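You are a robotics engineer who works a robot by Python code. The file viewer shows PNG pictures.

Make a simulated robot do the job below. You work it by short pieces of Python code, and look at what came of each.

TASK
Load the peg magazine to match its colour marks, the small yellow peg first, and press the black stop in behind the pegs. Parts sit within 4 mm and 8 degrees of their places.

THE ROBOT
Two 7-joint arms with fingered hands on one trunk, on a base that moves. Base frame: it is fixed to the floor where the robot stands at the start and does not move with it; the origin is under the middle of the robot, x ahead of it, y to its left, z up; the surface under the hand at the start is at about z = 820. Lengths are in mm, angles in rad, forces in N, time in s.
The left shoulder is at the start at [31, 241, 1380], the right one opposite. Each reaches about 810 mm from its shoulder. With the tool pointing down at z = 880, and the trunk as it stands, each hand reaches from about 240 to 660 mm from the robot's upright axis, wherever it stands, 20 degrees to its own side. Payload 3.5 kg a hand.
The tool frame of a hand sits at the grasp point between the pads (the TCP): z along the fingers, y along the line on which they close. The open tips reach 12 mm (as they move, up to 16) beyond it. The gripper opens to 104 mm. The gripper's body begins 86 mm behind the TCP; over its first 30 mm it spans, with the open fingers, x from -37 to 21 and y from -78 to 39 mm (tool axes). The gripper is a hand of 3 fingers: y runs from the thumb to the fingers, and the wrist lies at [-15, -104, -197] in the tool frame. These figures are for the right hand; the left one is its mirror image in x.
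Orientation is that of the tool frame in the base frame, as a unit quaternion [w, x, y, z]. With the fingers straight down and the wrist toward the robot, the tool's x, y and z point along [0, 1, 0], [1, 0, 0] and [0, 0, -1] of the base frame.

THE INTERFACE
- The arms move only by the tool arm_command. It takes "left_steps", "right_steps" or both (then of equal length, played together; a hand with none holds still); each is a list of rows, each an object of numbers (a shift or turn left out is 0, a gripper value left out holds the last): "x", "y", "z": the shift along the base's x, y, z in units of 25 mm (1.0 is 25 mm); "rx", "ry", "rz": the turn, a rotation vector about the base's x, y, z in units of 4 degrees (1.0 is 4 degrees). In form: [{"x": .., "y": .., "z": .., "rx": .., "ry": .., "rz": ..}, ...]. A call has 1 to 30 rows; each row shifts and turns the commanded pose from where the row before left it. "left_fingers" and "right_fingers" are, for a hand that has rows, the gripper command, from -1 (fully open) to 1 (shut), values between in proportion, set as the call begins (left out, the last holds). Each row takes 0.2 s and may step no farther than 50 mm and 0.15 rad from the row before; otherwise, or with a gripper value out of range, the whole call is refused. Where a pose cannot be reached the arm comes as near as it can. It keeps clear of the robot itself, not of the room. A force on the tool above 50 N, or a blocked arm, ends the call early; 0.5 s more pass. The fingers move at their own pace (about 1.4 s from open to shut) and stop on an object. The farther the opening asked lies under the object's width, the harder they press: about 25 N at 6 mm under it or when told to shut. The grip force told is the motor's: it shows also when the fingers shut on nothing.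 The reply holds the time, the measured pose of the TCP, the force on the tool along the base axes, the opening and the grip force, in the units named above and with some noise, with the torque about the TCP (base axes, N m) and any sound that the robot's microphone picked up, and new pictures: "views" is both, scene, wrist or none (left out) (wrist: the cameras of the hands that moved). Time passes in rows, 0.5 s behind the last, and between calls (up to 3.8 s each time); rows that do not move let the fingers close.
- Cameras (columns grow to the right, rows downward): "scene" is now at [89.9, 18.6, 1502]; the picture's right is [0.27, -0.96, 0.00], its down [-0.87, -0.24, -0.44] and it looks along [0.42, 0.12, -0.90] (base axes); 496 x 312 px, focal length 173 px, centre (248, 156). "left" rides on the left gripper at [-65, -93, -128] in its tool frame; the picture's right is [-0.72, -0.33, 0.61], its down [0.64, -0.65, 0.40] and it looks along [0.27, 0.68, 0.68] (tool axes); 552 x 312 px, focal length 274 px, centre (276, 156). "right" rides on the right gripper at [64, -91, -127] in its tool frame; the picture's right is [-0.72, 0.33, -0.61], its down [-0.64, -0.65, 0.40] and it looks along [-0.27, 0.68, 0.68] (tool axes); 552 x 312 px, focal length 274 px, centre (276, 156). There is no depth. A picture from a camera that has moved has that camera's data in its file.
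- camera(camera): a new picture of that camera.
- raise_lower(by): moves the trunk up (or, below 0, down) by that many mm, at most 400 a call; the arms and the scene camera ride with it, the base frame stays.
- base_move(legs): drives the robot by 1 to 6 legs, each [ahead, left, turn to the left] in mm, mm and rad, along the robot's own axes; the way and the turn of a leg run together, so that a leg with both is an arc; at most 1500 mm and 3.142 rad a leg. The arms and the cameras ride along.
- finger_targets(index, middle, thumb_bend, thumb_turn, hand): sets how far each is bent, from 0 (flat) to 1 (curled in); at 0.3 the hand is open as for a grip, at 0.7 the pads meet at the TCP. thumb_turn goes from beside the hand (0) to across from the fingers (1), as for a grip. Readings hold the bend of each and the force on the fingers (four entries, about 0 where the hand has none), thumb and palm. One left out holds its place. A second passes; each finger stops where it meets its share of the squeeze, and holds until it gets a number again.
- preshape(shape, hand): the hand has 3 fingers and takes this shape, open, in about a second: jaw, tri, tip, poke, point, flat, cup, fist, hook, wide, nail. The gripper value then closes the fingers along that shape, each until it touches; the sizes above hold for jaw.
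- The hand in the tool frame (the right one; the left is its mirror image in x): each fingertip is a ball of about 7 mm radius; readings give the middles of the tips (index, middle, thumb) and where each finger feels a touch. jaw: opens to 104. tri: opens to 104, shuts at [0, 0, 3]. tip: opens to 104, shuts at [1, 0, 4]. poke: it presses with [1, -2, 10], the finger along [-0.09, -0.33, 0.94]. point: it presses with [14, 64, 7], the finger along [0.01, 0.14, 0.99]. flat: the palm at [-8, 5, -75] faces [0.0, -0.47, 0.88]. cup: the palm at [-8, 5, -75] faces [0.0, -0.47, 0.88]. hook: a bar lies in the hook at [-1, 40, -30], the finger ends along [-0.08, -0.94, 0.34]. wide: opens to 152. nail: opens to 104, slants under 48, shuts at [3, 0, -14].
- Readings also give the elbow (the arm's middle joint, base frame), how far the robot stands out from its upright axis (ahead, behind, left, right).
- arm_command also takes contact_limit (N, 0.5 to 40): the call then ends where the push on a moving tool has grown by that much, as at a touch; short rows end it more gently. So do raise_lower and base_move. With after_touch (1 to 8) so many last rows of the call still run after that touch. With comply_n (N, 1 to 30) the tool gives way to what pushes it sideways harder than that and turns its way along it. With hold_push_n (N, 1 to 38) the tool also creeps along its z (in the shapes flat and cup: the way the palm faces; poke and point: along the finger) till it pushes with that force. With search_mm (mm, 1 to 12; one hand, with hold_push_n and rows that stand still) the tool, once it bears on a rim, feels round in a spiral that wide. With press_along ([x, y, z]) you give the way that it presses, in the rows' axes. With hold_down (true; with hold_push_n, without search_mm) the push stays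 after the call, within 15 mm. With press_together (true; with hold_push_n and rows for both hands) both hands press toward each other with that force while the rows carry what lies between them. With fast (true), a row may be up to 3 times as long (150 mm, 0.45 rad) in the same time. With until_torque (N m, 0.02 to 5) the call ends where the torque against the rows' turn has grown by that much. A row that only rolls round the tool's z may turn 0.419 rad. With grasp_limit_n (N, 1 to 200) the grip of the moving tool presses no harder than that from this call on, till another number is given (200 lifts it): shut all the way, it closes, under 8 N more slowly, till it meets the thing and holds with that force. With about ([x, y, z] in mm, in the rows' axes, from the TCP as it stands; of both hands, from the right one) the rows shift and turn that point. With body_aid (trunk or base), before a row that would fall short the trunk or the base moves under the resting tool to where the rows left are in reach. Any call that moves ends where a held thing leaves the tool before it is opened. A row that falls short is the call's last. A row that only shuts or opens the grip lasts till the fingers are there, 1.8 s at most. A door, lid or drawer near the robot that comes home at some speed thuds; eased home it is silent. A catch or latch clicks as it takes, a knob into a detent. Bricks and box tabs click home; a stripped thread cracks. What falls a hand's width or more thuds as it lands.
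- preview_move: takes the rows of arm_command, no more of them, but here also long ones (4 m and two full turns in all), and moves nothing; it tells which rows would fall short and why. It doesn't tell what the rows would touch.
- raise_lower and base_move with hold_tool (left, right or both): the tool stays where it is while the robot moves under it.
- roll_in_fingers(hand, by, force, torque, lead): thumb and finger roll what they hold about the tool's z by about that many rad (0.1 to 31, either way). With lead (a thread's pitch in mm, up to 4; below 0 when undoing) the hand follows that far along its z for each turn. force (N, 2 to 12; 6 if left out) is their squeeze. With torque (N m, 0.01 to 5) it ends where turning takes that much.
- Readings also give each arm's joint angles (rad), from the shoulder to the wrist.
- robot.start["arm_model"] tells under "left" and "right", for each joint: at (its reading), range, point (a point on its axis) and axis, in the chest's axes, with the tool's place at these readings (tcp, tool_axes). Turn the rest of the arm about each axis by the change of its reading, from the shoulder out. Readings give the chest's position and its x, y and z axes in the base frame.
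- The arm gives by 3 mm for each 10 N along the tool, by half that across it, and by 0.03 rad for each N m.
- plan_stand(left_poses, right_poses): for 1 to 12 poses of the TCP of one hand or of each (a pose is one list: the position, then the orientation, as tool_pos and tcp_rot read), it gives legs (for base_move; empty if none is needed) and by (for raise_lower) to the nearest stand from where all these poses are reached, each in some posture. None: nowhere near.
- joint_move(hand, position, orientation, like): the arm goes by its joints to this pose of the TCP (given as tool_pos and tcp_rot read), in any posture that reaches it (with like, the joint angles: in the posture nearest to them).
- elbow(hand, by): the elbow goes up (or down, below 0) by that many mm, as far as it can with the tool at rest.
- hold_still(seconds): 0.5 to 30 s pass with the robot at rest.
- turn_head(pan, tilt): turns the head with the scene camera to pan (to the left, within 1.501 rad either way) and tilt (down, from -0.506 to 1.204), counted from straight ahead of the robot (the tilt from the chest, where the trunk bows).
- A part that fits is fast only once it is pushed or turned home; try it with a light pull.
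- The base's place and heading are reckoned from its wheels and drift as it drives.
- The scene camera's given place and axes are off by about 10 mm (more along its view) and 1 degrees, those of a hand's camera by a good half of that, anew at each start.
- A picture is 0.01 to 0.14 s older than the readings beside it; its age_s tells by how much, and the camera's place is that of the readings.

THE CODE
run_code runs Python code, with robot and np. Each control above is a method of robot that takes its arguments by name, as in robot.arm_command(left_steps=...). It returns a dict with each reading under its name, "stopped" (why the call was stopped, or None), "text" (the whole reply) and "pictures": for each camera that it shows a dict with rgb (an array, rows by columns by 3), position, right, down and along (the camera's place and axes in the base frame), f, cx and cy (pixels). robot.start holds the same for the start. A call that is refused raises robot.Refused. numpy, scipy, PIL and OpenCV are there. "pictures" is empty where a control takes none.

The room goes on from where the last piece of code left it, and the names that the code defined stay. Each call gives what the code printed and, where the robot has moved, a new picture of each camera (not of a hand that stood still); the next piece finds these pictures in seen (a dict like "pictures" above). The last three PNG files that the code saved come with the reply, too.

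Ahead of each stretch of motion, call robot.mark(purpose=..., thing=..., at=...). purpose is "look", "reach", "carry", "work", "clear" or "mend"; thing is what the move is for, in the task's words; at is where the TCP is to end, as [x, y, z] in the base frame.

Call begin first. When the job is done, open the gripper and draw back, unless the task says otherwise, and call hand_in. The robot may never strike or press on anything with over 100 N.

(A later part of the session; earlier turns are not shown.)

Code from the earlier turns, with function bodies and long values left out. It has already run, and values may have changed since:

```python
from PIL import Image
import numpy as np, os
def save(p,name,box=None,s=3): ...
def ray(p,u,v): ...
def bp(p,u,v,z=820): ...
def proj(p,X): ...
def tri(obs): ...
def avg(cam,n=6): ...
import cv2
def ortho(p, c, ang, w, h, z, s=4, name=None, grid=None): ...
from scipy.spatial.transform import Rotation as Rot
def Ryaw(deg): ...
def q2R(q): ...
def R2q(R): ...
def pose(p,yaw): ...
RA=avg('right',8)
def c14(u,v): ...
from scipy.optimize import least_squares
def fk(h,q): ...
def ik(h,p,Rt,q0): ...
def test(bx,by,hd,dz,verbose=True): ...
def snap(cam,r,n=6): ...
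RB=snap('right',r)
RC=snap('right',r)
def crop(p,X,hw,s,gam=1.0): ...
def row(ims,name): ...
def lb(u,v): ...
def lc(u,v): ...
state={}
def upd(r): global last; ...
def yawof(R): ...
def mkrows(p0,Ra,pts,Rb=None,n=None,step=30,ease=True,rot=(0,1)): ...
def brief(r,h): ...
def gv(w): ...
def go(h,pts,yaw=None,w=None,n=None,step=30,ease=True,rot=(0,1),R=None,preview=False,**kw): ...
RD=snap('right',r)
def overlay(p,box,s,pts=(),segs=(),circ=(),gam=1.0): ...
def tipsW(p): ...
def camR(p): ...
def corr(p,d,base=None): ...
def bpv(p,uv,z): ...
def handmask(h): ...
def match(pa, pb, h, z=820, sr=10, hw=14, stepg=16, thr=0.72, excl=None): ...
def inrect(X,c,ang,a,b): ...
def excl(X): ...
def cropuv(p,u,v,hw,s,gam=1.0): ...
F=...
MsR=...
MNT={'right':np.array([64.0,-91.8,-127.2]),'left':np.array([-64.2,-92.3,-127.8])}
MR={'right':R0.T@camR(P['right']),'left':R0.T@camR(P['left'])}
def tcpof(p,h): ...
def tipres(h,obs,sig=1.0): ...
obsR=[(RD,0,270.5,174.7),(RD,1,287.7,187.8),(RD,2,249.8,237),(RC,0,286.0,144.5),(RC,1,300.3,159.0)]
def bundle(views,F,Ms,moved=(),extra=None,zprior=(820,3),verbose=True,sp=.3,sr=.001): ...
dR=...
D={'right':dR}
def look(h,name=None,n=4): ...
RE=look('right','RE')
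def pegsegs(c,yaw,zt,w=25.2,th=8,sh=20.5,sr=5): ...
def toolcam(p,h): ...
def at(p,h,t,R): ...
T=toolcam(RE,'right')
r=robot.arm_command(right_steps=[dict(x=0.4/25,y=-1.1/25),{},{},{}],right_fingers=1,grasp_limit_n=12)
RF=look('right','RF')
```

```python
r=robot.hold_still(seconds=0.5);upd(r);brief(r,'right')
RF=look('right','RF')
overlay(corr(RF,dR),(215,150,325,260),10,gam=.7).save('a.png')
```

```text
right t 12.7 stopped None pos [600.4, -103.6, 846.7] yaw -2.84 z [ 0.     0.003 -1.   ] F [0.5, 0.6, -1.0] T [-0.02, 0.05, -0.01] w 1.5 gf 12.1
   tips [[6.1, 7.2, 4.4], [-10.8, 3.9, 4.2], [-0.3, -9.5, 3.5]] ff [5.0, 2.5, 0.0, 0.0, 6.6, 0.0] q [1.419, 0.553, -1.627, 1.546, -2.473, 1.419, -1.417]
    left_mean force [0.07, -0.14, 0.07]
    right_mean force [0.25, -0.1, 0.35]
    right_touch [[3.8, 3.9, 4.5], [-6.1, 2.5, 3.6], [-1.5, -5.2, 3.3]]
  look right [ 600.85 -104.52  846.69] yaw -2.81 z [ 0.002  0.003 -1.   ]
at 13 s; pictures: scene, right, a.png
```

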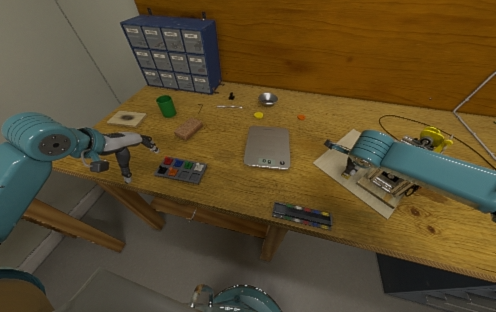

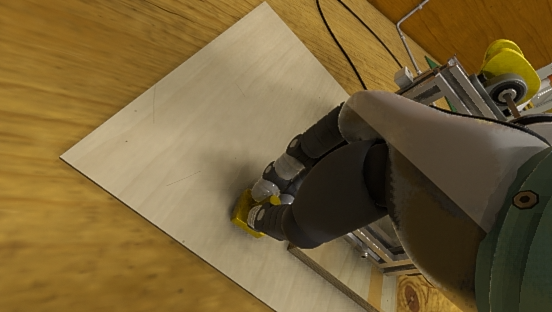

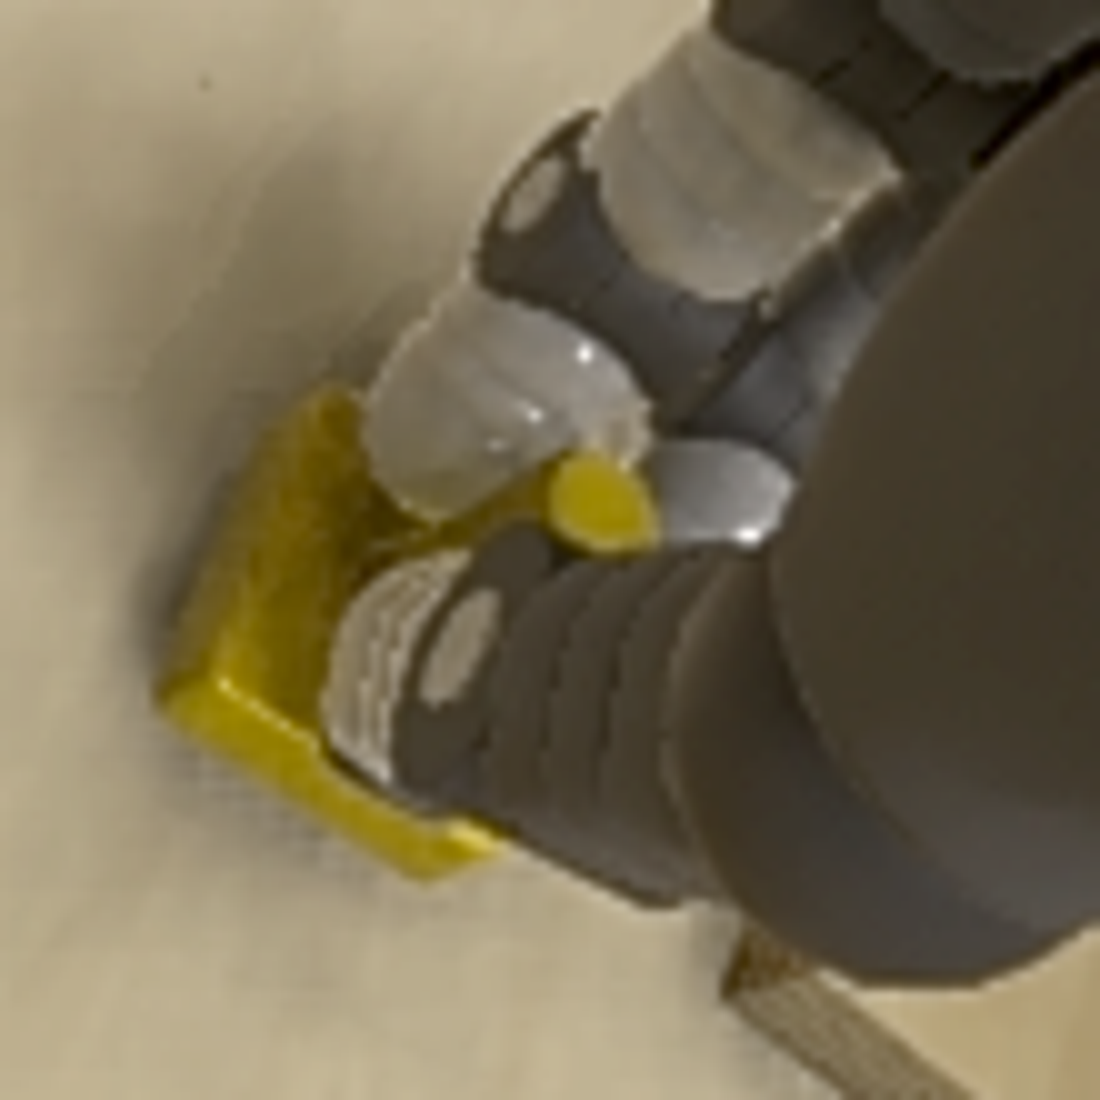

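```python
CMD={'right':(np.array([600.4,-104.4,846.6]),Ryaw(-2.85))}
def go(h,pts,yaw=None,w=None,n=None,step=30,ease=True,rot=(0,1),R=None,preview=False,tail=0,**kw):
    p0,Ra=CMD[h]
    Rb=R if R is not None else (Ryaw(yaw) if yaw is not None else Ra)
    rows=mkrows(p0,Ra,pts,Rb,n,step,ease,rot)+[{} for i in range(tail)]
    if preview:
        print(len(rows),robot.preview_move(**{h+'_steps':rows})['text']);return
    a={h+'_steps':rows}
    if w is not None:a[h+'_fingers']=gv(w)
    r=robot.arm_command(**a,**kw);upd(r);brief(r,h)
    CMD[h]=(np.array(pts[-1],float),Rb) if r['stopped'] is None and 'hold_push_n' not in kw and 'comply_n' not in kw else state[h]
    return r
path=[(597,-103,872),(560,-95,893),(440,-66,898),(366,-48,888)]
go('right',path,yaw=34,rot=(.1,1),preview=True)
robot.mark(purpose="carry",thing="small yellow peg",at=[366,-48,888])
r=go('right',path,yaw=34,rot=(.1,1))
RG=look('right','RG');save(RG,'r0.png',None,3)
overlay(corr(RG,dR),(120,170,320,312),7,gam=.6).save('a.png')
```

```text
10 every row is in reach
right fingertips at the last pose, as now bent (base frame): [[368.0, -38.0, 884.0], [375.0, -54.0, 884.0], [357.0, -53.0, 885.0]]
right t 15.2 stopped None pos [364.3, -47.6, 888.4] yaw 33.95 z [ 0.004 -0.005 -1.   ] F [0.9, -0.3, -0.3] T [-0.01, 0.02, -0.03] w 0.4 gf 10.1
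   tips [[6.1, 7.2, 4.4], [-11.3, 2.6, 3.9], [-0.6, -9.4, 2.3]] ff [7.7, 5.0, 0.0, 0.1, 8.3, 0.0] q [1.457, 0.398, -1.716, 2.175, -2.536, 1.623, -1.4]
    right_touch [[1.7, 3.4, 3.6], [-5.7, 1.5, 4.0], [-1.4, -4.1, 3.1]]
  look right [365.51 -46.76 890.  ] yaw 33.84 z [ 0.002 -0.001 -1.   ]
at 15 s; pictures: scene, right, r0.png, a.png
```

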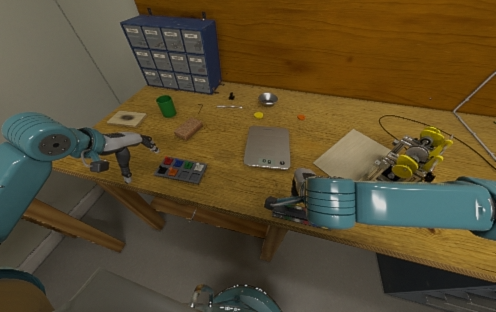

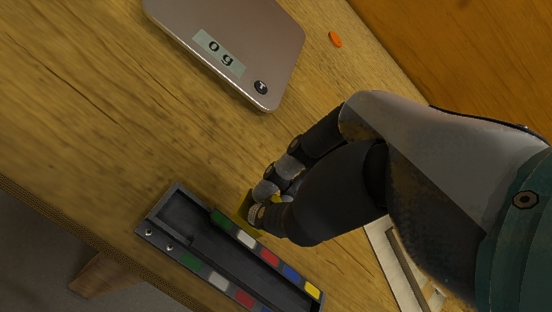

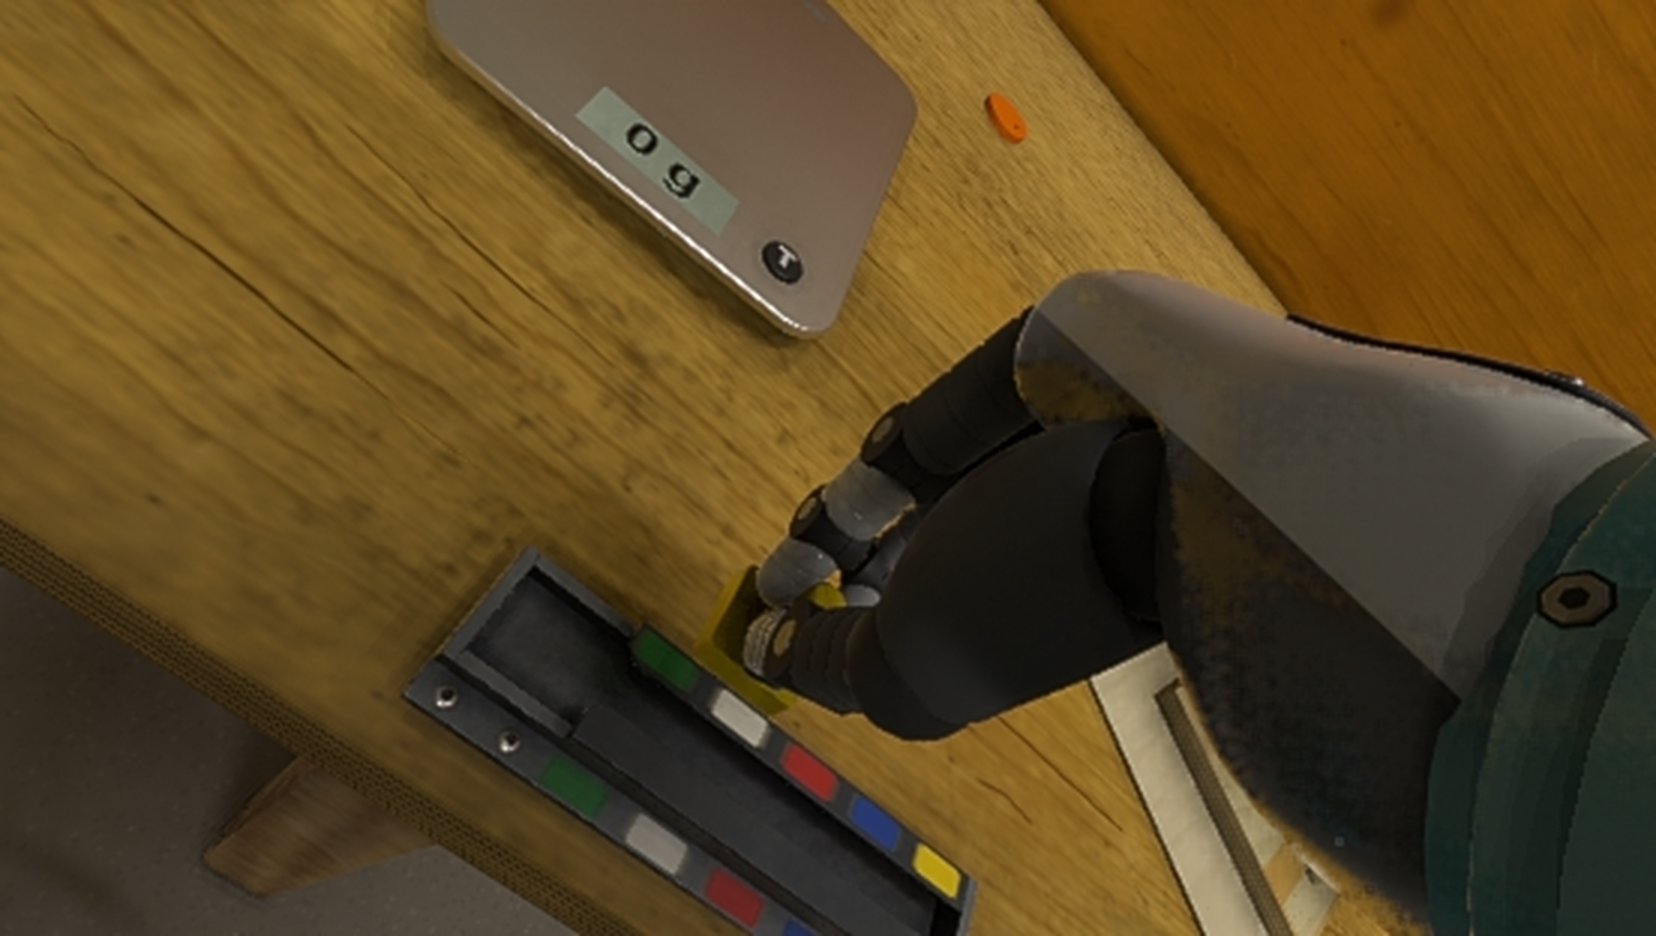

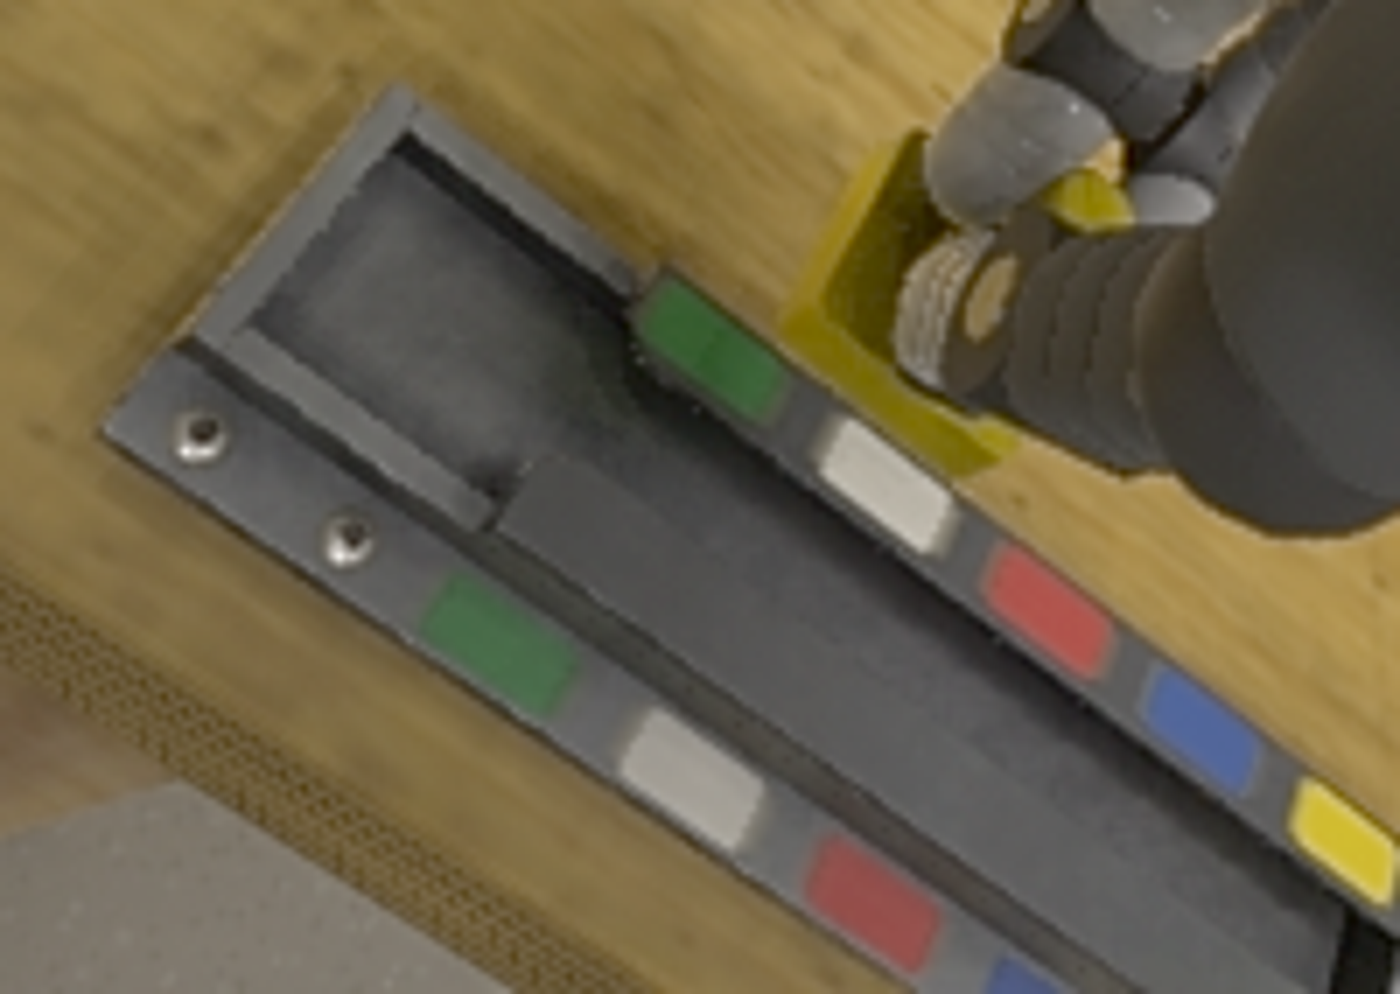

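```python
A0=np.radians(34);NV=np.array([np.cos(A0),np.sin(A0),0]);UV=np.array([np.sin(A0),-np.cos(A0),0])
def un(X): X=np.asarray(X,float);return np.stack([X@UV,X@NV,X[...,2]],-1)
def W(u,n,z): return u*UV+n*NV+np.array([0,0,z])
G=at(RG,'right',np.array([365.3,-47.5,888.7]),Ryaw(33.93))
z7=lambda u,v:(120+u/7,170+v/7)
pts=dict(wall_outFL=(398,82),wall_inFL=(410,130),floorFL=(392,152),wall_inNL=(250,322),wall_outNL=(193,332),flangeFL=(172,347),wall_inNR=(497,497),wall_outNR=(478,528),lipN_out=(497,530),lipN_in=(540,455),lipF_in=(632,315),lipF_out=(668,268),flangeNL=(103,428),gF=(712,348),wF=(885,485),rF=(1047,612),bF=(1200,732),yF=(1345,843),gN=(500,643),wN=(692,778),rN=(873,905),endtop=(1400,925),endin=(1345,905))
for k,uv in pts.items(): print(k.ljust(12),*[un(bp(G,*z7(*uv),z)).round(1) for z in (823,829,835)])
c=W(270,250,0)
ortho(G,c,A0,200,80,833,7,'o1.png',10)
im=np.array(Image.open('o1.png'));Image.fromarray((255*(im/255.)**.55).astype(np.uint8)).save('o1.png')
overlay(G,(220,175,300,250),14,gam=.55).save('a.png')
```

```text
wall_outFL   [193.1 284.3 823. ] [192.6 281.1 829. ] [192.2 277.9 835. ]
wall_inFL    [197.4 280.5 823. ] [196.8 277.4 829. ] [196.3 274.3 835. ]
floorFL      [197.3 277.1 823. ] [196.8 274.1 829. ] [196.2 271.1 835. ]
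wall_inNL    [196.5 252.8 823. ] [195.9 250.5 829. ] [195.3 248.2 835. ]
wall_outNL   [192.6 248.7 823. ] [192.1 246.6 829. ] [191.7 244.4 835. ]
flangeFL     [191.9 246.4 823. ] [191.5 244.3 829. ] [191.  242.2 835. ]
wall_inNR    [228.4 252.4 823. ] [226.9 250.1 829. ] [225.5 247.8 835. ]
wall_outNR   [228.5 248.6 823. ] [227.  246.4 829. ] [225.5 244.3 835. ]
lipN_out     [230.3 249.5 823. ] [228.8 247.4 829. ] [227.2 245.2 835. ]
lipN_in      [230.1 258.8 823. ] [228.5 256.3 829. ] [227.  253.9 835. ]
lipF_in      [230.7 278.5 823. ] [229.2 275.4 829. ] [227.6 272.4 835. ]
lipF_out     [231.5 286.1 823. ] [229.9 282.8 829. ] [228.4 279.6 835. ]
flangeNL     [191.6 236.5 823. ] [191.2 234.7 829. ] [190.8 232.9 835. ]
gF           [241.3 281.2 823. ] [239.4 278.1 829. ] [237.5 274.9 835. ]
wF           [269.4 280.3 823. ] [266.7 277.2 829. ] [264.  274.1 835. ]
rF           [297.3 279.6 823. ] [293.8 276.5 829. ] [290.3 273.4 835. ]
bF           [325.2 278.9 823. ] [320.9 275.8 829. ] [316.6 272.8 835. ]
yF           [353.1 278.4 823. ] [348.  275.4 829. ] [342.9 272.4 835. ]
gN           [236.9 240.2 823. ] [235.2 238.3 829. ] [233.5 236.4 835. ]
wN           [263.2 239.6 823. ] [260.7 237.7 829. ] [258.2 235.8 835. ]
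rN           [289.6 239.  823. ] [286.3 237.1 829. ] [283.  235.2 835. ]
endtop       [365.6 273.7 823. ] [360.1 270.8 829. ] [354.6 267.9 835. ]
endin        [355.6 271.4 823. ] [350.3 268.6 829. ] [345.1 265.7 835. ]
at 15 s; pictures: o1.png, a.png
```

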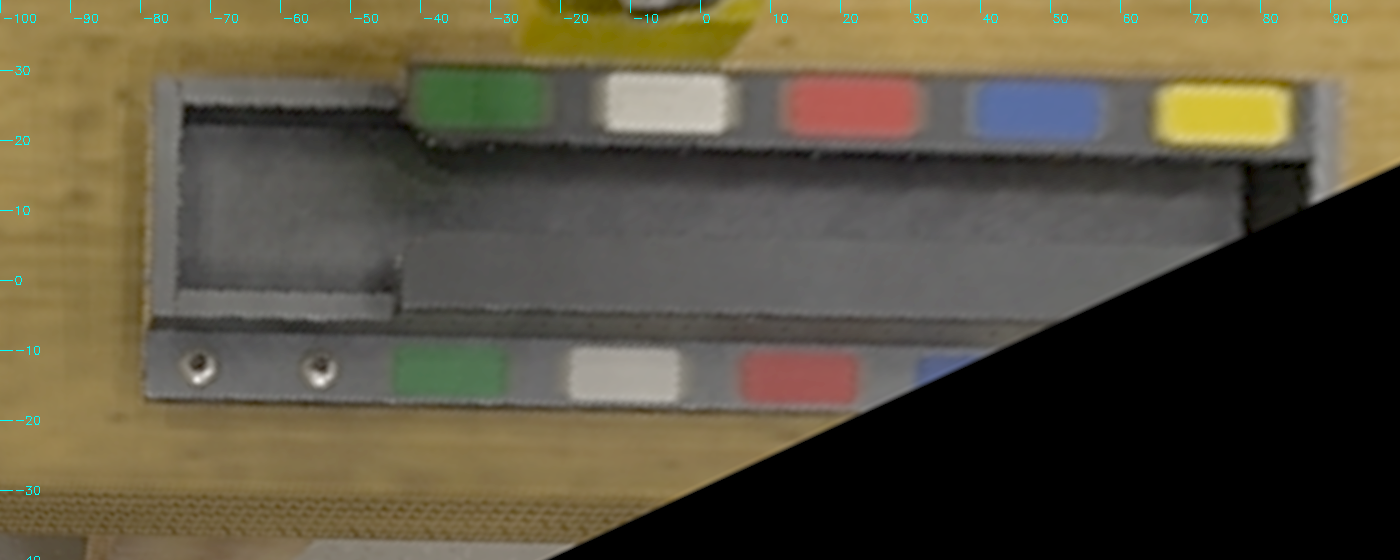

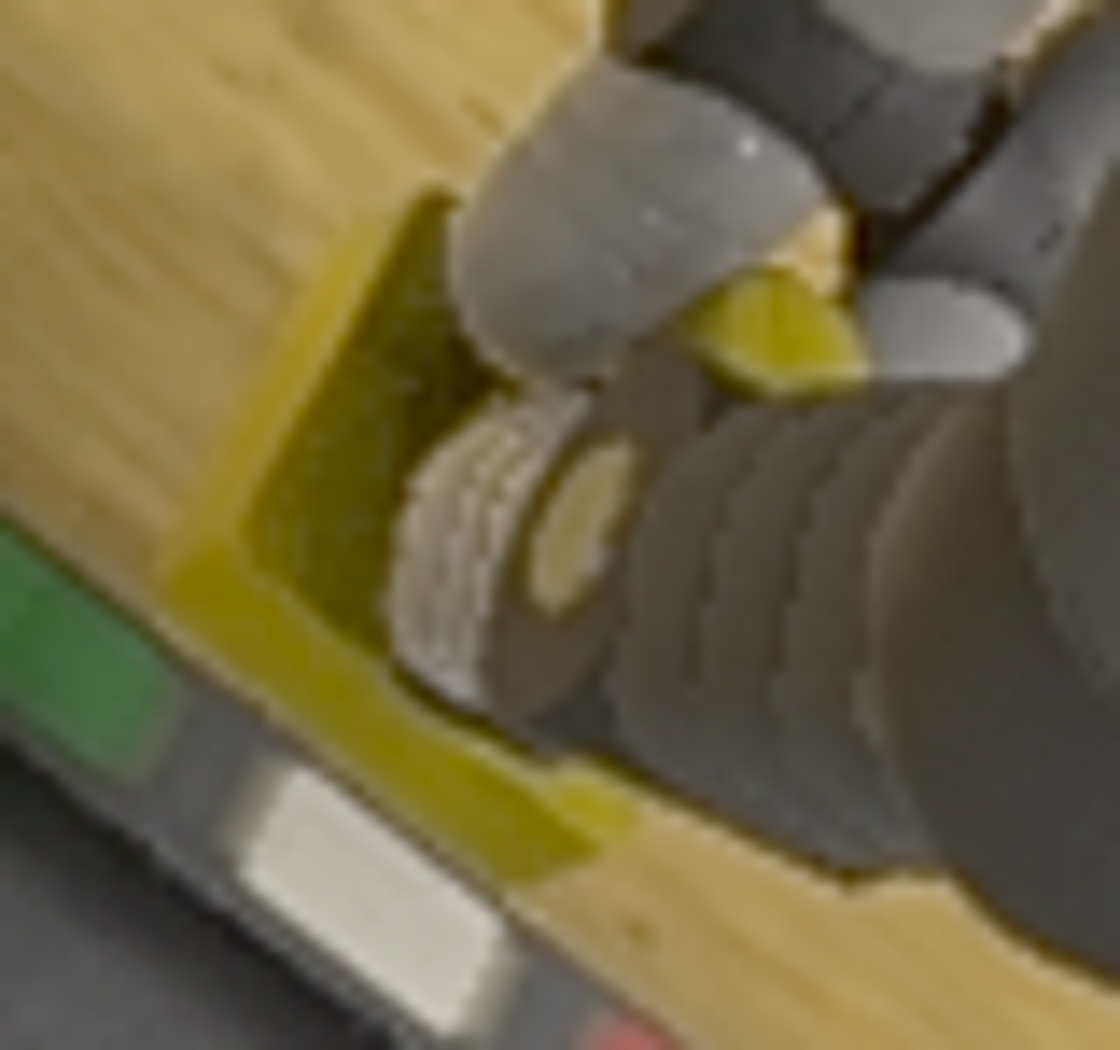

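```python
PW,PT,PS=25.6,8.0,20.5
def pegpts(x,w=PW,th=PT,sh=PS):
    # tool frame: origin = centre of foot top, z down
    R=Rot.from_rotvec(np.radians(x[3:6])).as_matrix();c=x[:3];h=w/2
    d={}
    for n,(i,j) in dict(pp=(1,1),pm=(1,-1),mm=(-1,-1),mp=(-1,1)).items():
        d['t'+n]=c+R@[i*h,j*h,0];d['b'+n]=c+R@[i*h,j*h,th]
    d['stem']=c+R@[0,0,-sh];d['c']=c;d['bot']=c+R@[0,0,th];return d,R
def fitpeg(p,h,obs,touch=None,x0=(0,0,17,0,0,0),zc=None,**k):
    T=toolcam(p,h)
    def f(x):
        d,R=pegpts(x,**k);res=[(proj(T,d[n])-uv[:2])/(uv[2] if len(uv)>2 else .6) for n,uv in obs.items()]
        if touch is not None:
            e=R.T@(np.array(touch)-x[:3]);res.append(e[:2]/.5)
        if zc is not None: res.append([(x[2]-zc[0])/zc[1]])
        return np.concatenate(res)
    s=least_squares(f,np.array(x0,float));sd=np.sqrt(np.diag(np.linalg.inv(s.jac.T@s.jac)))
    print('peg',s.x.round(1),'sd',sd.round(1),'res',s.fun.round(1),'bottom',pegpts(s.x,**k)[0]['bot'].round(1));return s.x
def pegwire(x,**k):
    d,R=pegpts(x,**k);t=np.linspace(0,2*np.pi,25);ci=(R@np.array([5*np.cos(t),5*np.sin(t),0*t])).T
    o=['pp','pm','mm','mp','pp']
    return [[d['t'+n] for n in o],[d['b'+n] for n in o],ci+d['c'],ci+d['stem']]+[[d['t'+n],d['b'+n]] for n in o[:4]]
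k14=lambda u,v,s=.6:np.array([220+u/14,175+v/14,s])
xg=fitpeg(RG,'right',dict(tpm=k14(236,548),tpp=k14(437,175),bpm=k14(148,588),bpp=k14(340,228,1.2),tmm=k14(618,855),bmm=k14(515,897),stem=k14(790,335,1.2)),touch=(-1.5,.1,3.6))
k10=lambda u,v,s=.6:np.array([215+u/10,150+v/10,s])
xf=fitpeg(RF,'right',dict(tpm=k10(210,680),tpp=k10(335,380),bpm=k10(150,700),tmm=k10(510,852),bmm=k10(423,890),stem=k10(603,505,1.2)),touch=(-1.3,.3,3.8))
xe=fitpeg(RE,'right',dict(tpm=k10(218,660),tpp=k10(370,383),bpm=k10(157,690),stem=k10(616,538,.6)),zc=(17.5,1))
row([overlay(toolcam(RG,'right'),(225,180,290,245),10,segs=pegwire(xg),gam=.55),overlay(toolcam(RF,'right'),(225,180,290,245),10,segs=pegwire(xf),gam=.65)],'a.png')
```

```text
peg [-1.2 -0.4 14.2  4.8  1.1  1.7] sd [0.3 0.4 0.7 1.5 1.4 1. ] res [-0.2 -1.1 -0.5 -1.2 -0.9  0.4  0.1 -0.4  0.6  0.9  0.8  0.9  0.2  1.6 -0.1 -0.9] bottom [-1.1 -1.  22.2]
peg [-1.2 -0.2 15.5  3.2  1.3 -5.1] sd [0.4 0.5 0.7 1.6 1.4 1. ] res [ 0.6 -1.5 -1.  -1.3 -0.4  0.8 -1.1  1.6  1.7 -0.2 -0.1  1.1  0.2 -0.3] bottom [-1.  -0.7 23.5]
peg [-3.4  0.7 17.1  1.8  1.1  1. ] sd [0.4 0.7 0.9 1.7 1.6 1.4] res [ 0.6 -0.3 -0.4  0.2  0.2 -0.1 -0.5  0.3 -0.4] bottom [-3.2  0.5 25.1]
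at 15 s; pictures: a.png
```

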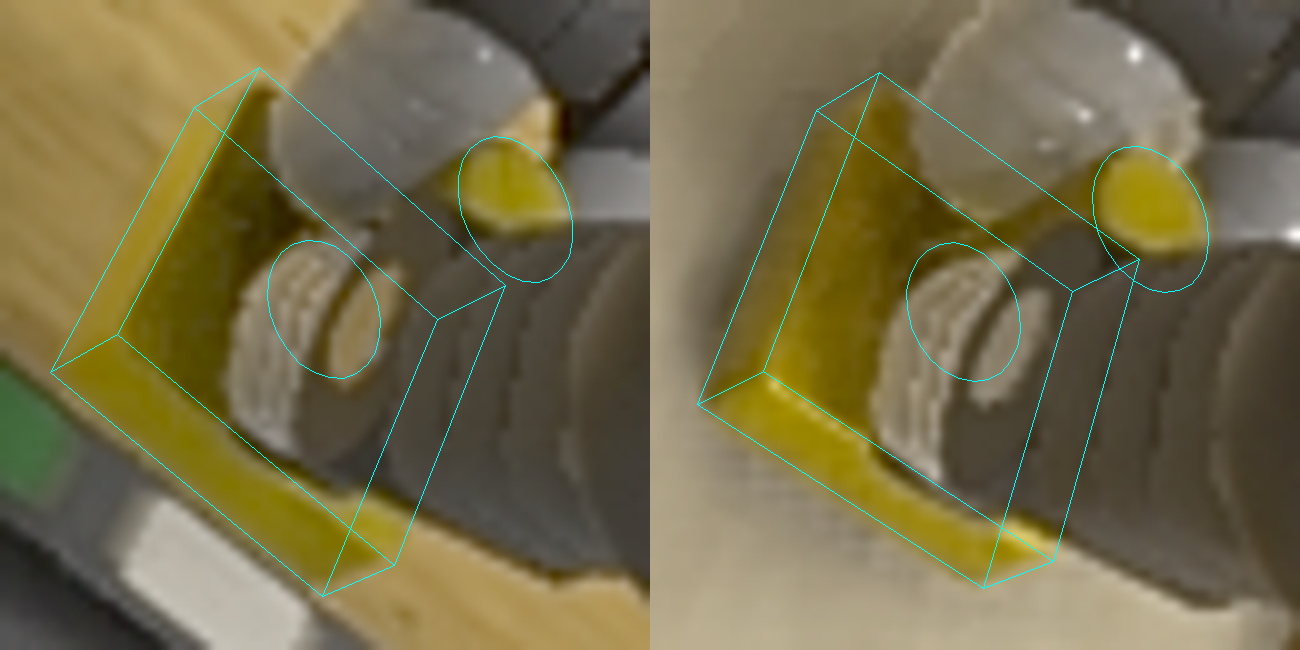

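```python
MY=32.7
def handfor(x,bottom,yaw=MY,**k):
    d,Rp=pegpts(np.array(x,float),**k);Rh=Ryaw(yaw)@Rp.T
    return np.array(bottom)-Rh@d['bot'],Rh
xg2=np.array([-1.3,-.3,14.7,4.0,0.7,1.3])
tp,Rh=handfor(xg2,W(211.8,263.6,836))
print(tp,un(tp),yawof(Rh))
robot.mark(purpose="carry",thing="small yellow peg",at=[float(v) for v in tp.round()])
r=go('right',[tp+W(6,2,12),tp],R=Rh,n=5)
RH=look('right','RH')
def magwire(u0=196.4,n0=263.9,a=-1.3,z=823):
    e1=np.cos(np.radians(a))*UV+np.sin(np.radians(a))*NV;e2=np.cross([0,0,1],e1);o=W(u0,n0,z)
    Q=lambda a,b,c:o+a*e1+b*e2+[0,0,c]
    return [[Q(31,13.5,6.2),Q(0,13.5,6.2),Q(0,-13.5,6.2),Q(31,-13.5,6.2)],[Q(31,17.3,6.2),Q(-4,17.3,6.2),Q(-4,-17.3,6.2),Q(31,-17.3,6.2)],[Q(0,13.5,0),Q(31,13.5,0)],
      [Q(159,17.3,12),Q(31.5,17.3,12),Q(31.5,6.4,12),Q(159,6.4,12)],[Q(159,-17.3,12),Q(31.5,-17.3,12),Q(31.5,-6.4,12),Q(159,-6.4,12)],[Q(-4,-17.3,0),Q(-4,-27.5,0),Q(159,-27.5,0)]]
H=at(RH,'right',*CMD['right'])
overlay(H,(180,160,340,312),7,gam=.55).save('a.png')
overlay(H,(180,160,340,312),7,segs=magwire(),gam=.55).save('b.png')
overlay(G,(120,170,340,312),6,segs=magwire(),gam=.55).save('c.png')
```

```text
[335.538 -27.355 858.667] [210.309 262.877 858.667] 34.026559886751684
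right t 16.7 stopped None pos [334.8, -27.0, 858.8] yaw 33.93 z [ 0.066  0.026 -0.997] F [0.0, -0.2, 0.0] T [0.0, 0.01, 0.02] w 0.7 gf 10.1
   tips [[6.1, 7.2, 4.4], [-11.3, 2.6, 3.9], [-0.6, -9.4, 2.3]] ff [7.6, 4.9, 0.0, 0.0, 8.1, 0.1] q [1.45, 0.237, -1.859, 2.112, -2.644, 1.66, -1.244]
    right_touch [[2.4, 4.5, 4.0], [-7.1, 1.8, 3.9], [-1.0, -3.8, 3.0]]
  look right [335.13 -27.7  859.34] yaw 33.79 z [ 0.065  0.027 -0.998]
at 17 s; pictures: scene, right, a.png, b.png, c.png
```

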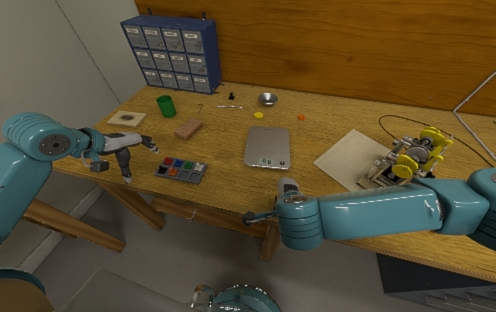

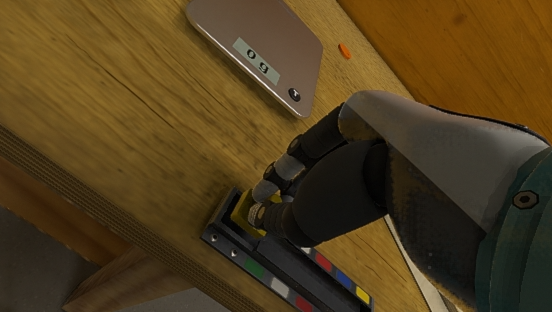

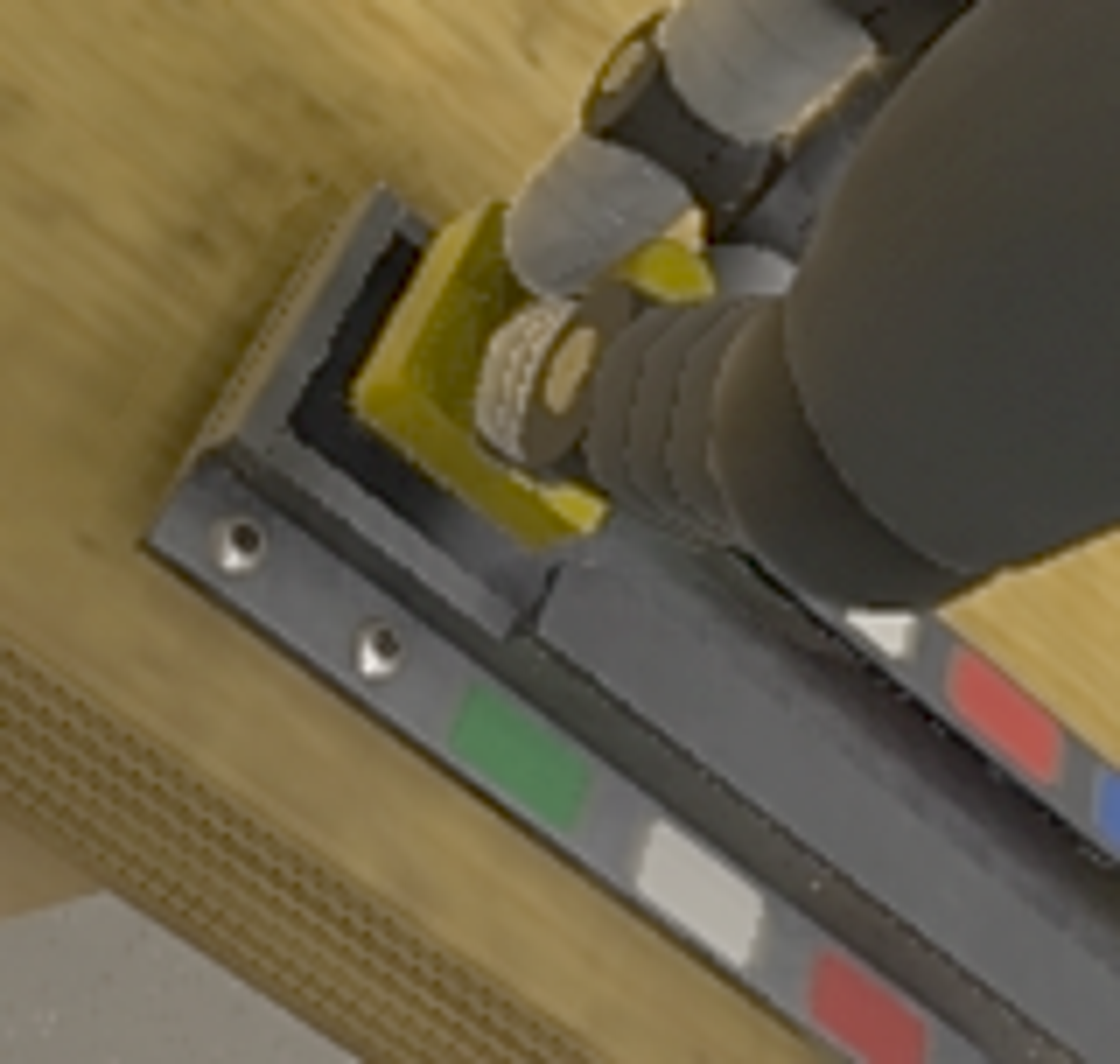

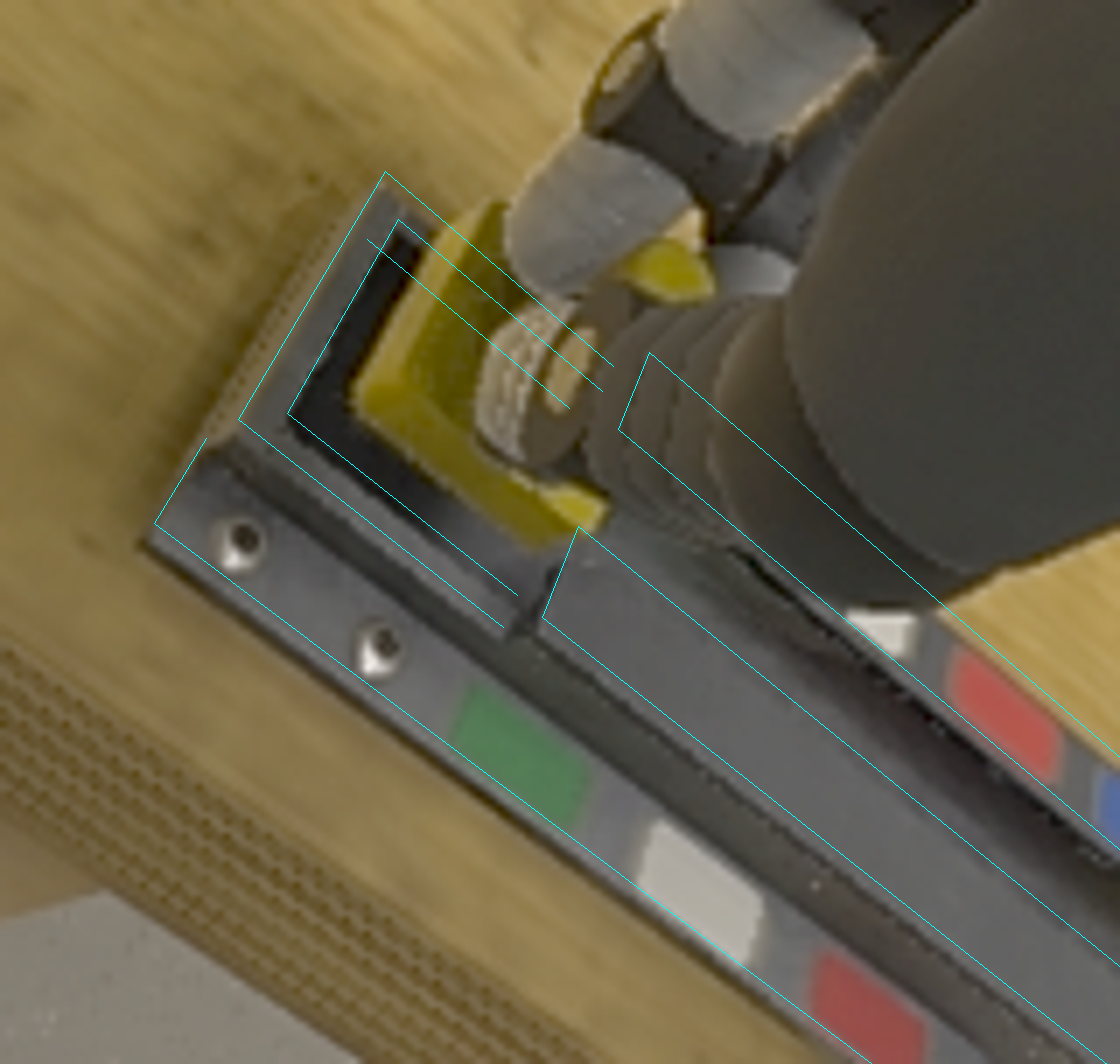

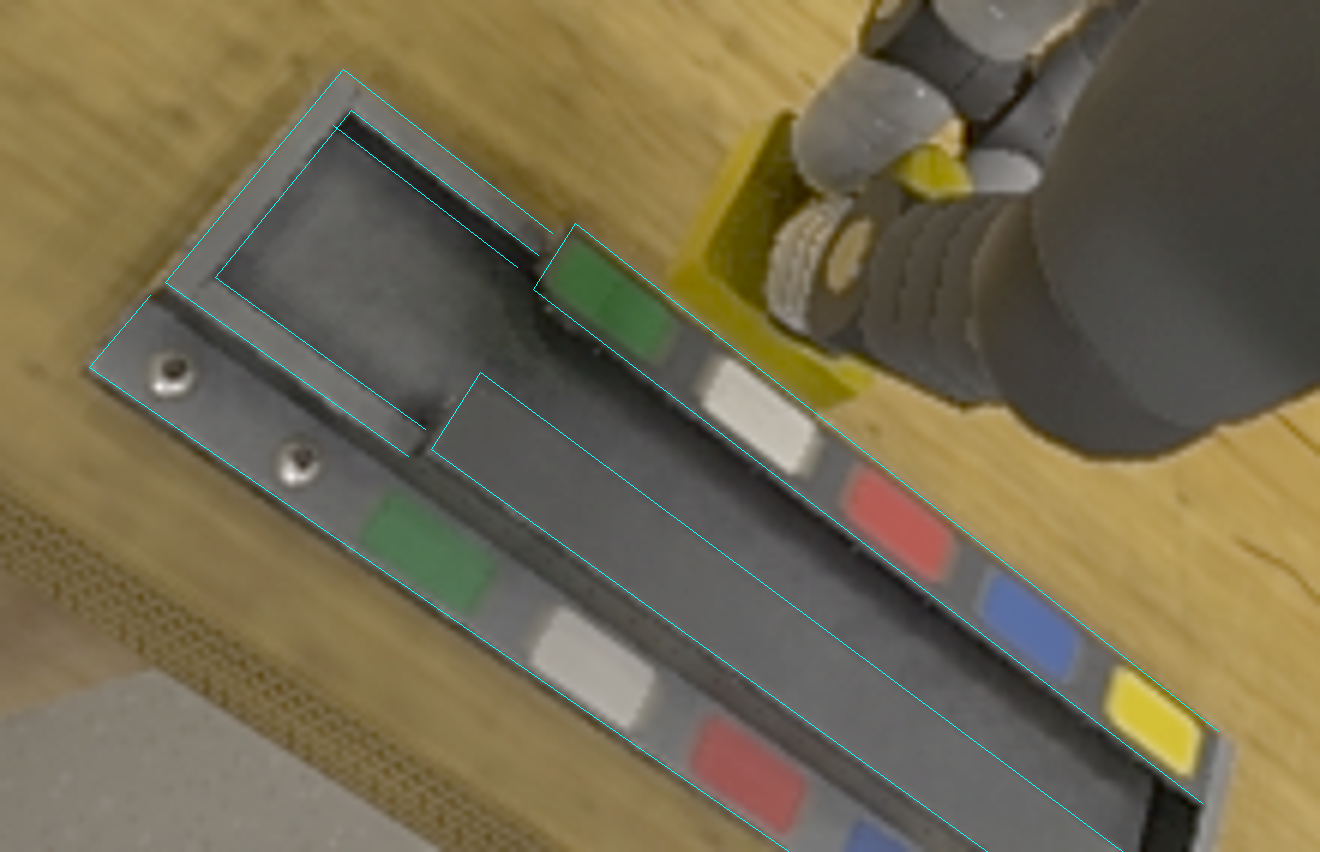

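```python
def blob(p,u,v,rad=14,thr=.5):
    im=np.asarray(p['rgb']).astype(float);u0,v0=int(u),int(v)
    ref=im[v0-1:v0+2,u0-1:u0+2].reshape(-1,3).mean(0)
    sub=im[v0-rad:v0+rad+1,u0-rad:u0+rad+1];bg=np.median(sub.reshape(-1,3)[np.ptp(sub.reshape(-1,3),axis=1)<12],0)
    if np.linalg.norm(ref-bg)<15: bg=np.array([50,50,50.])
    a=(sub-bg)@(ref-bg)/((ref-bg)@(ref-bg));resid=np.linalg.norm(sub-bg-a[...,None]*(ref-bg),axis=2)
    m=((a>thr)&(resid<.45*np.linalg.norm(ref-bg))).astype(np.uint8);n,l=cv2.connectedComponents(m,connectivity=4);m=l==l[rad,rad]
    vv,uu=np.nonzero(m);return (uu.mean()+u0-rad+.5,vv.mean()+v0-rad+.5,m.sum())
h7=lambda u,v:(180+u/7,160+v/7)
for k,a,b in [('gN',z7(500,643),h7(518,757)),('wN',z7(692,778),h7(700,890)),('rN',z7(873,905),h7(868,1010)),('rF',z7(1047,612),h7(1003,715))]:
    try: print(k,np.round(a,1),np.round(blob(RG,*a,13),1),np.round(b,1),np.round(blob(RH,*b,min(13,int(311-b[1]))),1))
    except Exception as e: print(k,e)
overlay(H,(290,230,400,312),9,gam=.55).save('a.png')
FG={'oFL':[(RG,*z7(398,80)),(RH,*h7(383,180))],'iFL':[(RG,*z7(410,128)),(RH,*h7(397,228))],'iNL':[(RG,*z7(250,322)),(RH,*h7(285,427))],
 'flNL':[(RG,*z7(100,428)),(RH,*h7(138,545))],'s1':[(RG,*z7(203,430)),(RH,*h7(245,540))],'s2':[(RG,*z7(351,533)),(RH,*h7(383,643))],
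 'oNR':[(RG,*z7(478,532)),(RH,*h7(503,643))],'lipN':[(RG,*z7(493,532)),(RH,*h7(530,636))],
 'gN':[(RG,*z7(500,643)),(RH,*h7(518,757))],'wN':[(RG,*z7(692,778)),(RH,*h7(700,890))],'rF':[(RG,*z7(1047,612)),(RH,*h7(1003,715))]}
row([cropuv(*FG[k][0],8,10,.55) for k in list(FG)[:8]],'b.png');row([cropuv(*FG[k][1],8,10,.55) for k in list(FG)[:8]],'c.png')
```

```text
gN [191.4 261.9] [191.2 262.2 227. ] [254.  268.1] [254.4 268.3 209. ]
wN [218.9 281.1] [219.  281.6 227. ] [280.  287.1] [280.1 287.8 204. ]
rN [244.7 299.3] [244.7 299.6 209. ] [304.  304.3] [304. 305. 139.]
rF [269.6 257.4] [269.9 257.3 180. ] [323.3 262.1] [323.7 261.8 195. ]
at 17 s; pictures: a.png, b.png, c.png
```

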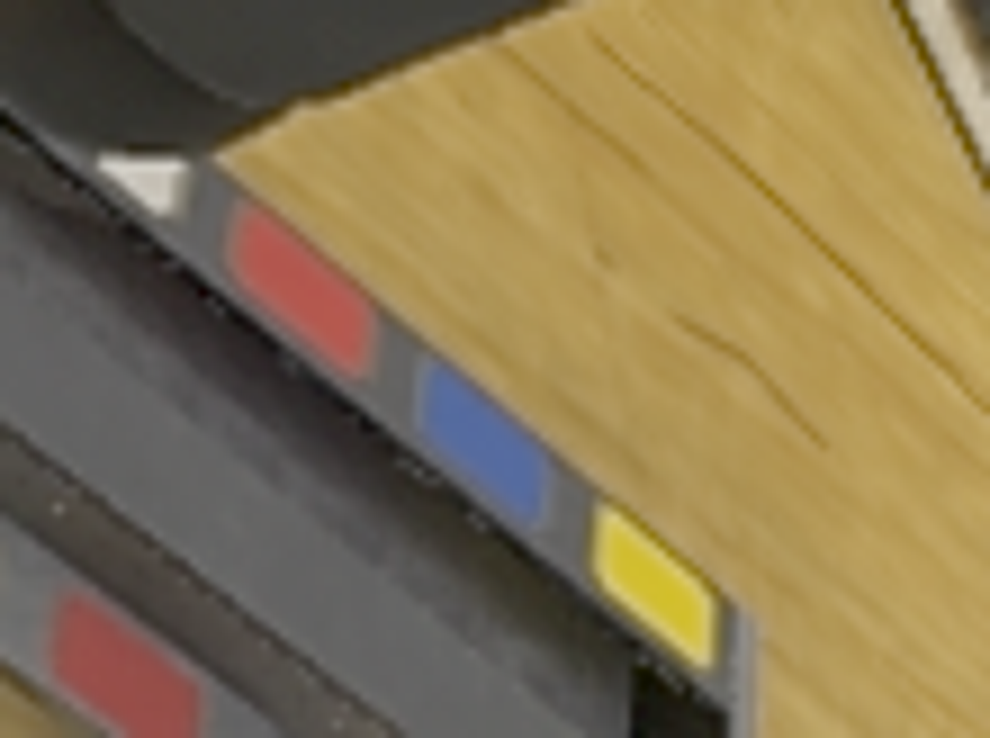

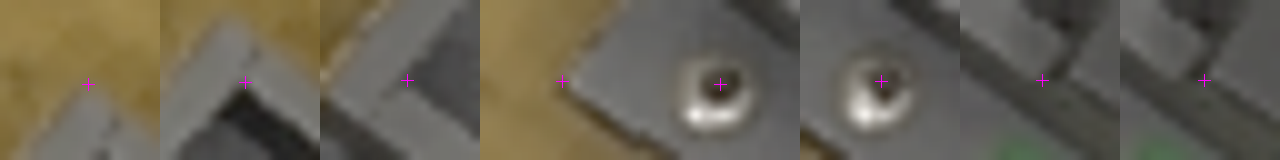

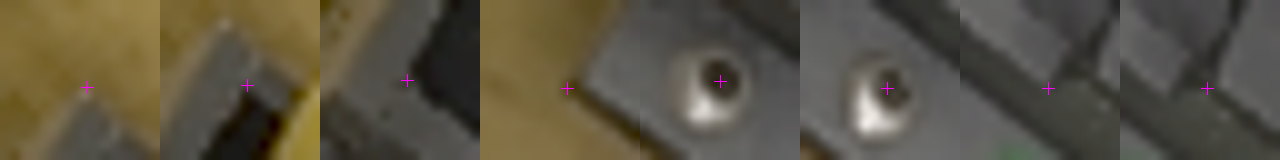

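```python
FG['gN']=[(RG,191.2,262.2),(RH,254.4,268.3)];FG['wN']=[(RG,219.0,281.6),(RH,280.1,287.8)];FG['rF']=[(RG,269.9,257.3),(RH,323.7,261.8)]
FG['bF']=[(RG,*blob(RG,*z7(1200,732),12)[:2]),(RH,*blob(RH,290+483/9,230+443/9,12)[:2])]
FG['yF']=[(RG,*blob(RG,*z7(1345,843),12)[:2]),(RH,*blob(RH,290+655/9,230+587/9,12)[:2])]
print(FG['bF'][0][1:],FG['bF'][1][1:],FG['yF'][0][1:],FG['yF'][1][1:])
FG['flNL']=[(RG,*z7(100,428)),(RH,*h7(143,541))]
def setpose(p,h,t,R):
    p['position']=np.array(t)+R@MNT[h];p['right'],p['down'],p['along']=(R@MR[h]).T;p['tcp']=np.array(t);p['R']=R
def meanR(*Rs): return Rot.from_matrix(np.array(Rs)).mean().as_matrix()
setpose(RG,'right',[365.3,-47.5,888.7],meanR(RG['R'],Ryaw(34)))
setpose(RH,'right',np.mean([CMD['right'][0],RH['tcp'],last['right_tool_pos']],0),meanR(RH['R'],CMD['right'][1]))
setpose(RD,'right',[594.9,-95.7,885.1],RD['R']);setpose(RE,'right',[600.5,-103.1,846.8],RE['R'])
def mt(a,b,h='right',**k): return (a['name'],b['name'],match(corr(a,D[h]),corr(b,D[h]),h,z=819.5,excl=excl,**k))
Ms2=MsR+[mt(RG,RH,thr=.7),mt(RB,RG,thr=.6),mt(RC,RG,thr=.6),mt(RD,RE,thr=.7),mt(RD,RG,thr=.6),mt(RA,RG,thr=.6)]
print([len(m[2]) for m in Ms2])
F2=dict(F);F2['top']=F['top']+[(RE,215+61.6,150+53.8)];F2.update(FG)
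d2,z0,C,X=bundle([RA,RB,RC,RD,RE,RG,RH],F2,Ms2,moved=('RA',),extra=tipres('right',obsR,1.2),sp=.6,sr=.0015)
for k in FG: print(k,un(X[k]).round(1))
def tcpfrom(Cc,h,d):
    M=camR(Cc)@Rot.from_rotvec(d[:3]).as_matrix().T;pos=Cc['position']-M@d[3:];R=M@MR[h].T;return pos-R@MNT[h],R
t,R=tcpfrom(C['RH'],'right',d2);print(un(t),yawof(R),R[:,2],un(CMD['right'][0]))
```

```text
(np.float64(291.5636942675159), np.float64(274.4108280254777)) (np.float64(343.60322580645163), np.float64(279.46774193548384)) (np.float64(312.32666666666665), np.float64(290.32)) (np.float64(366.185618729097), np.float64(291.75418060200667))
[2, 0, 0, 39, 48, 25, 75, 1, 18, 142, 3, 17]
cost 62.8 890 d [ 0.002  0.001 -0.005] [  2.684   1.029 -14.772] sd [0.002 0.002 0.002 0.501 0.557 1.659] z 819.6 base [ 2.662 -2.029 -0.005]
   A [563.801   5.128 821.283] [1.4 0.7 1.7]
   B [864.739  -7.319 820.574] [3.  1.4 2.2]
   top [ 601.451 -106.082  851.135] [1.4 0.9 1.7]
   fL [589.376 -92.799 830.489] [1.4 0.9 1.9]
   fT [614.674 -93.899 830.468] [1.5 0.9 1.9]
   cab [1364.626 -286.657  825.145] [9.2 4.2 3.3]
   oFL [339.746  -2.938 830.461] [1.5 0.7 1.9]
   iFL [339.411  -8.289 829.756] [1.5 0.7 1.9]
   iNL [316.851 -22.957 829.485] [1.4 0.7 1.8]
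   flNL [303.62  -26.942 820.577] [1.3 0.7 1.8]
   s1 [310.862 -31.014 825.07 ] [1.3 0.7 1.8]
   s2 [320.792 -45.829 824.832] [1.3 0.6 1.9]
   oNR [331.024 -51.14  828.97 ] [1.4 0.6 1.9]
   lipN [330.168 -51.503 834.269] [1.4 0.6 1.8]
   gN [330.966 -62.411 824.252] [1.4 0.6 1.9]
   wN [345.699 -84.437 823.607] [1.5 0.7 2. ]
   rF [388.516 -87.145 836.209] [1.8 0.7 2.1]
   bF [ 402.95  -109.296  835.628] [2.  0.9 2.2]
   yF [ 407.237 -125.142  847.434] [2.1 1.  2.1]
  extra [ 0.2  0.2 -0.2 -0.6  1.4  0.4 -0.5  1.1 -0.5 -0.6]
oFL [192.4 280.  830.5]
iFL [196.7 276.7 829.8]
iNL [196.2 249.8 829.5]
flNL [192.1 236.6 820.6]
s1 [199.5 240.4 825.1]
s2 [217.4 240.3 824.8]
oNR [227.5 245.8 829. ]
lipN [227.3 244.9 834.3]
gN [236.8 239.5 824.3]
wN [263.3 239.4 823.6]
rF [289.5 273.4 836.2]
bF [315.9 272.9 835.6]
yF [331.5 267.6 847.4]
[209.561 262.899 859.628] 33.88955943487217 [ 0.066  0.028 -0.997] [210.309 262.877 858.667]
at 17 s; pictures: none, as the robot has not moved
```

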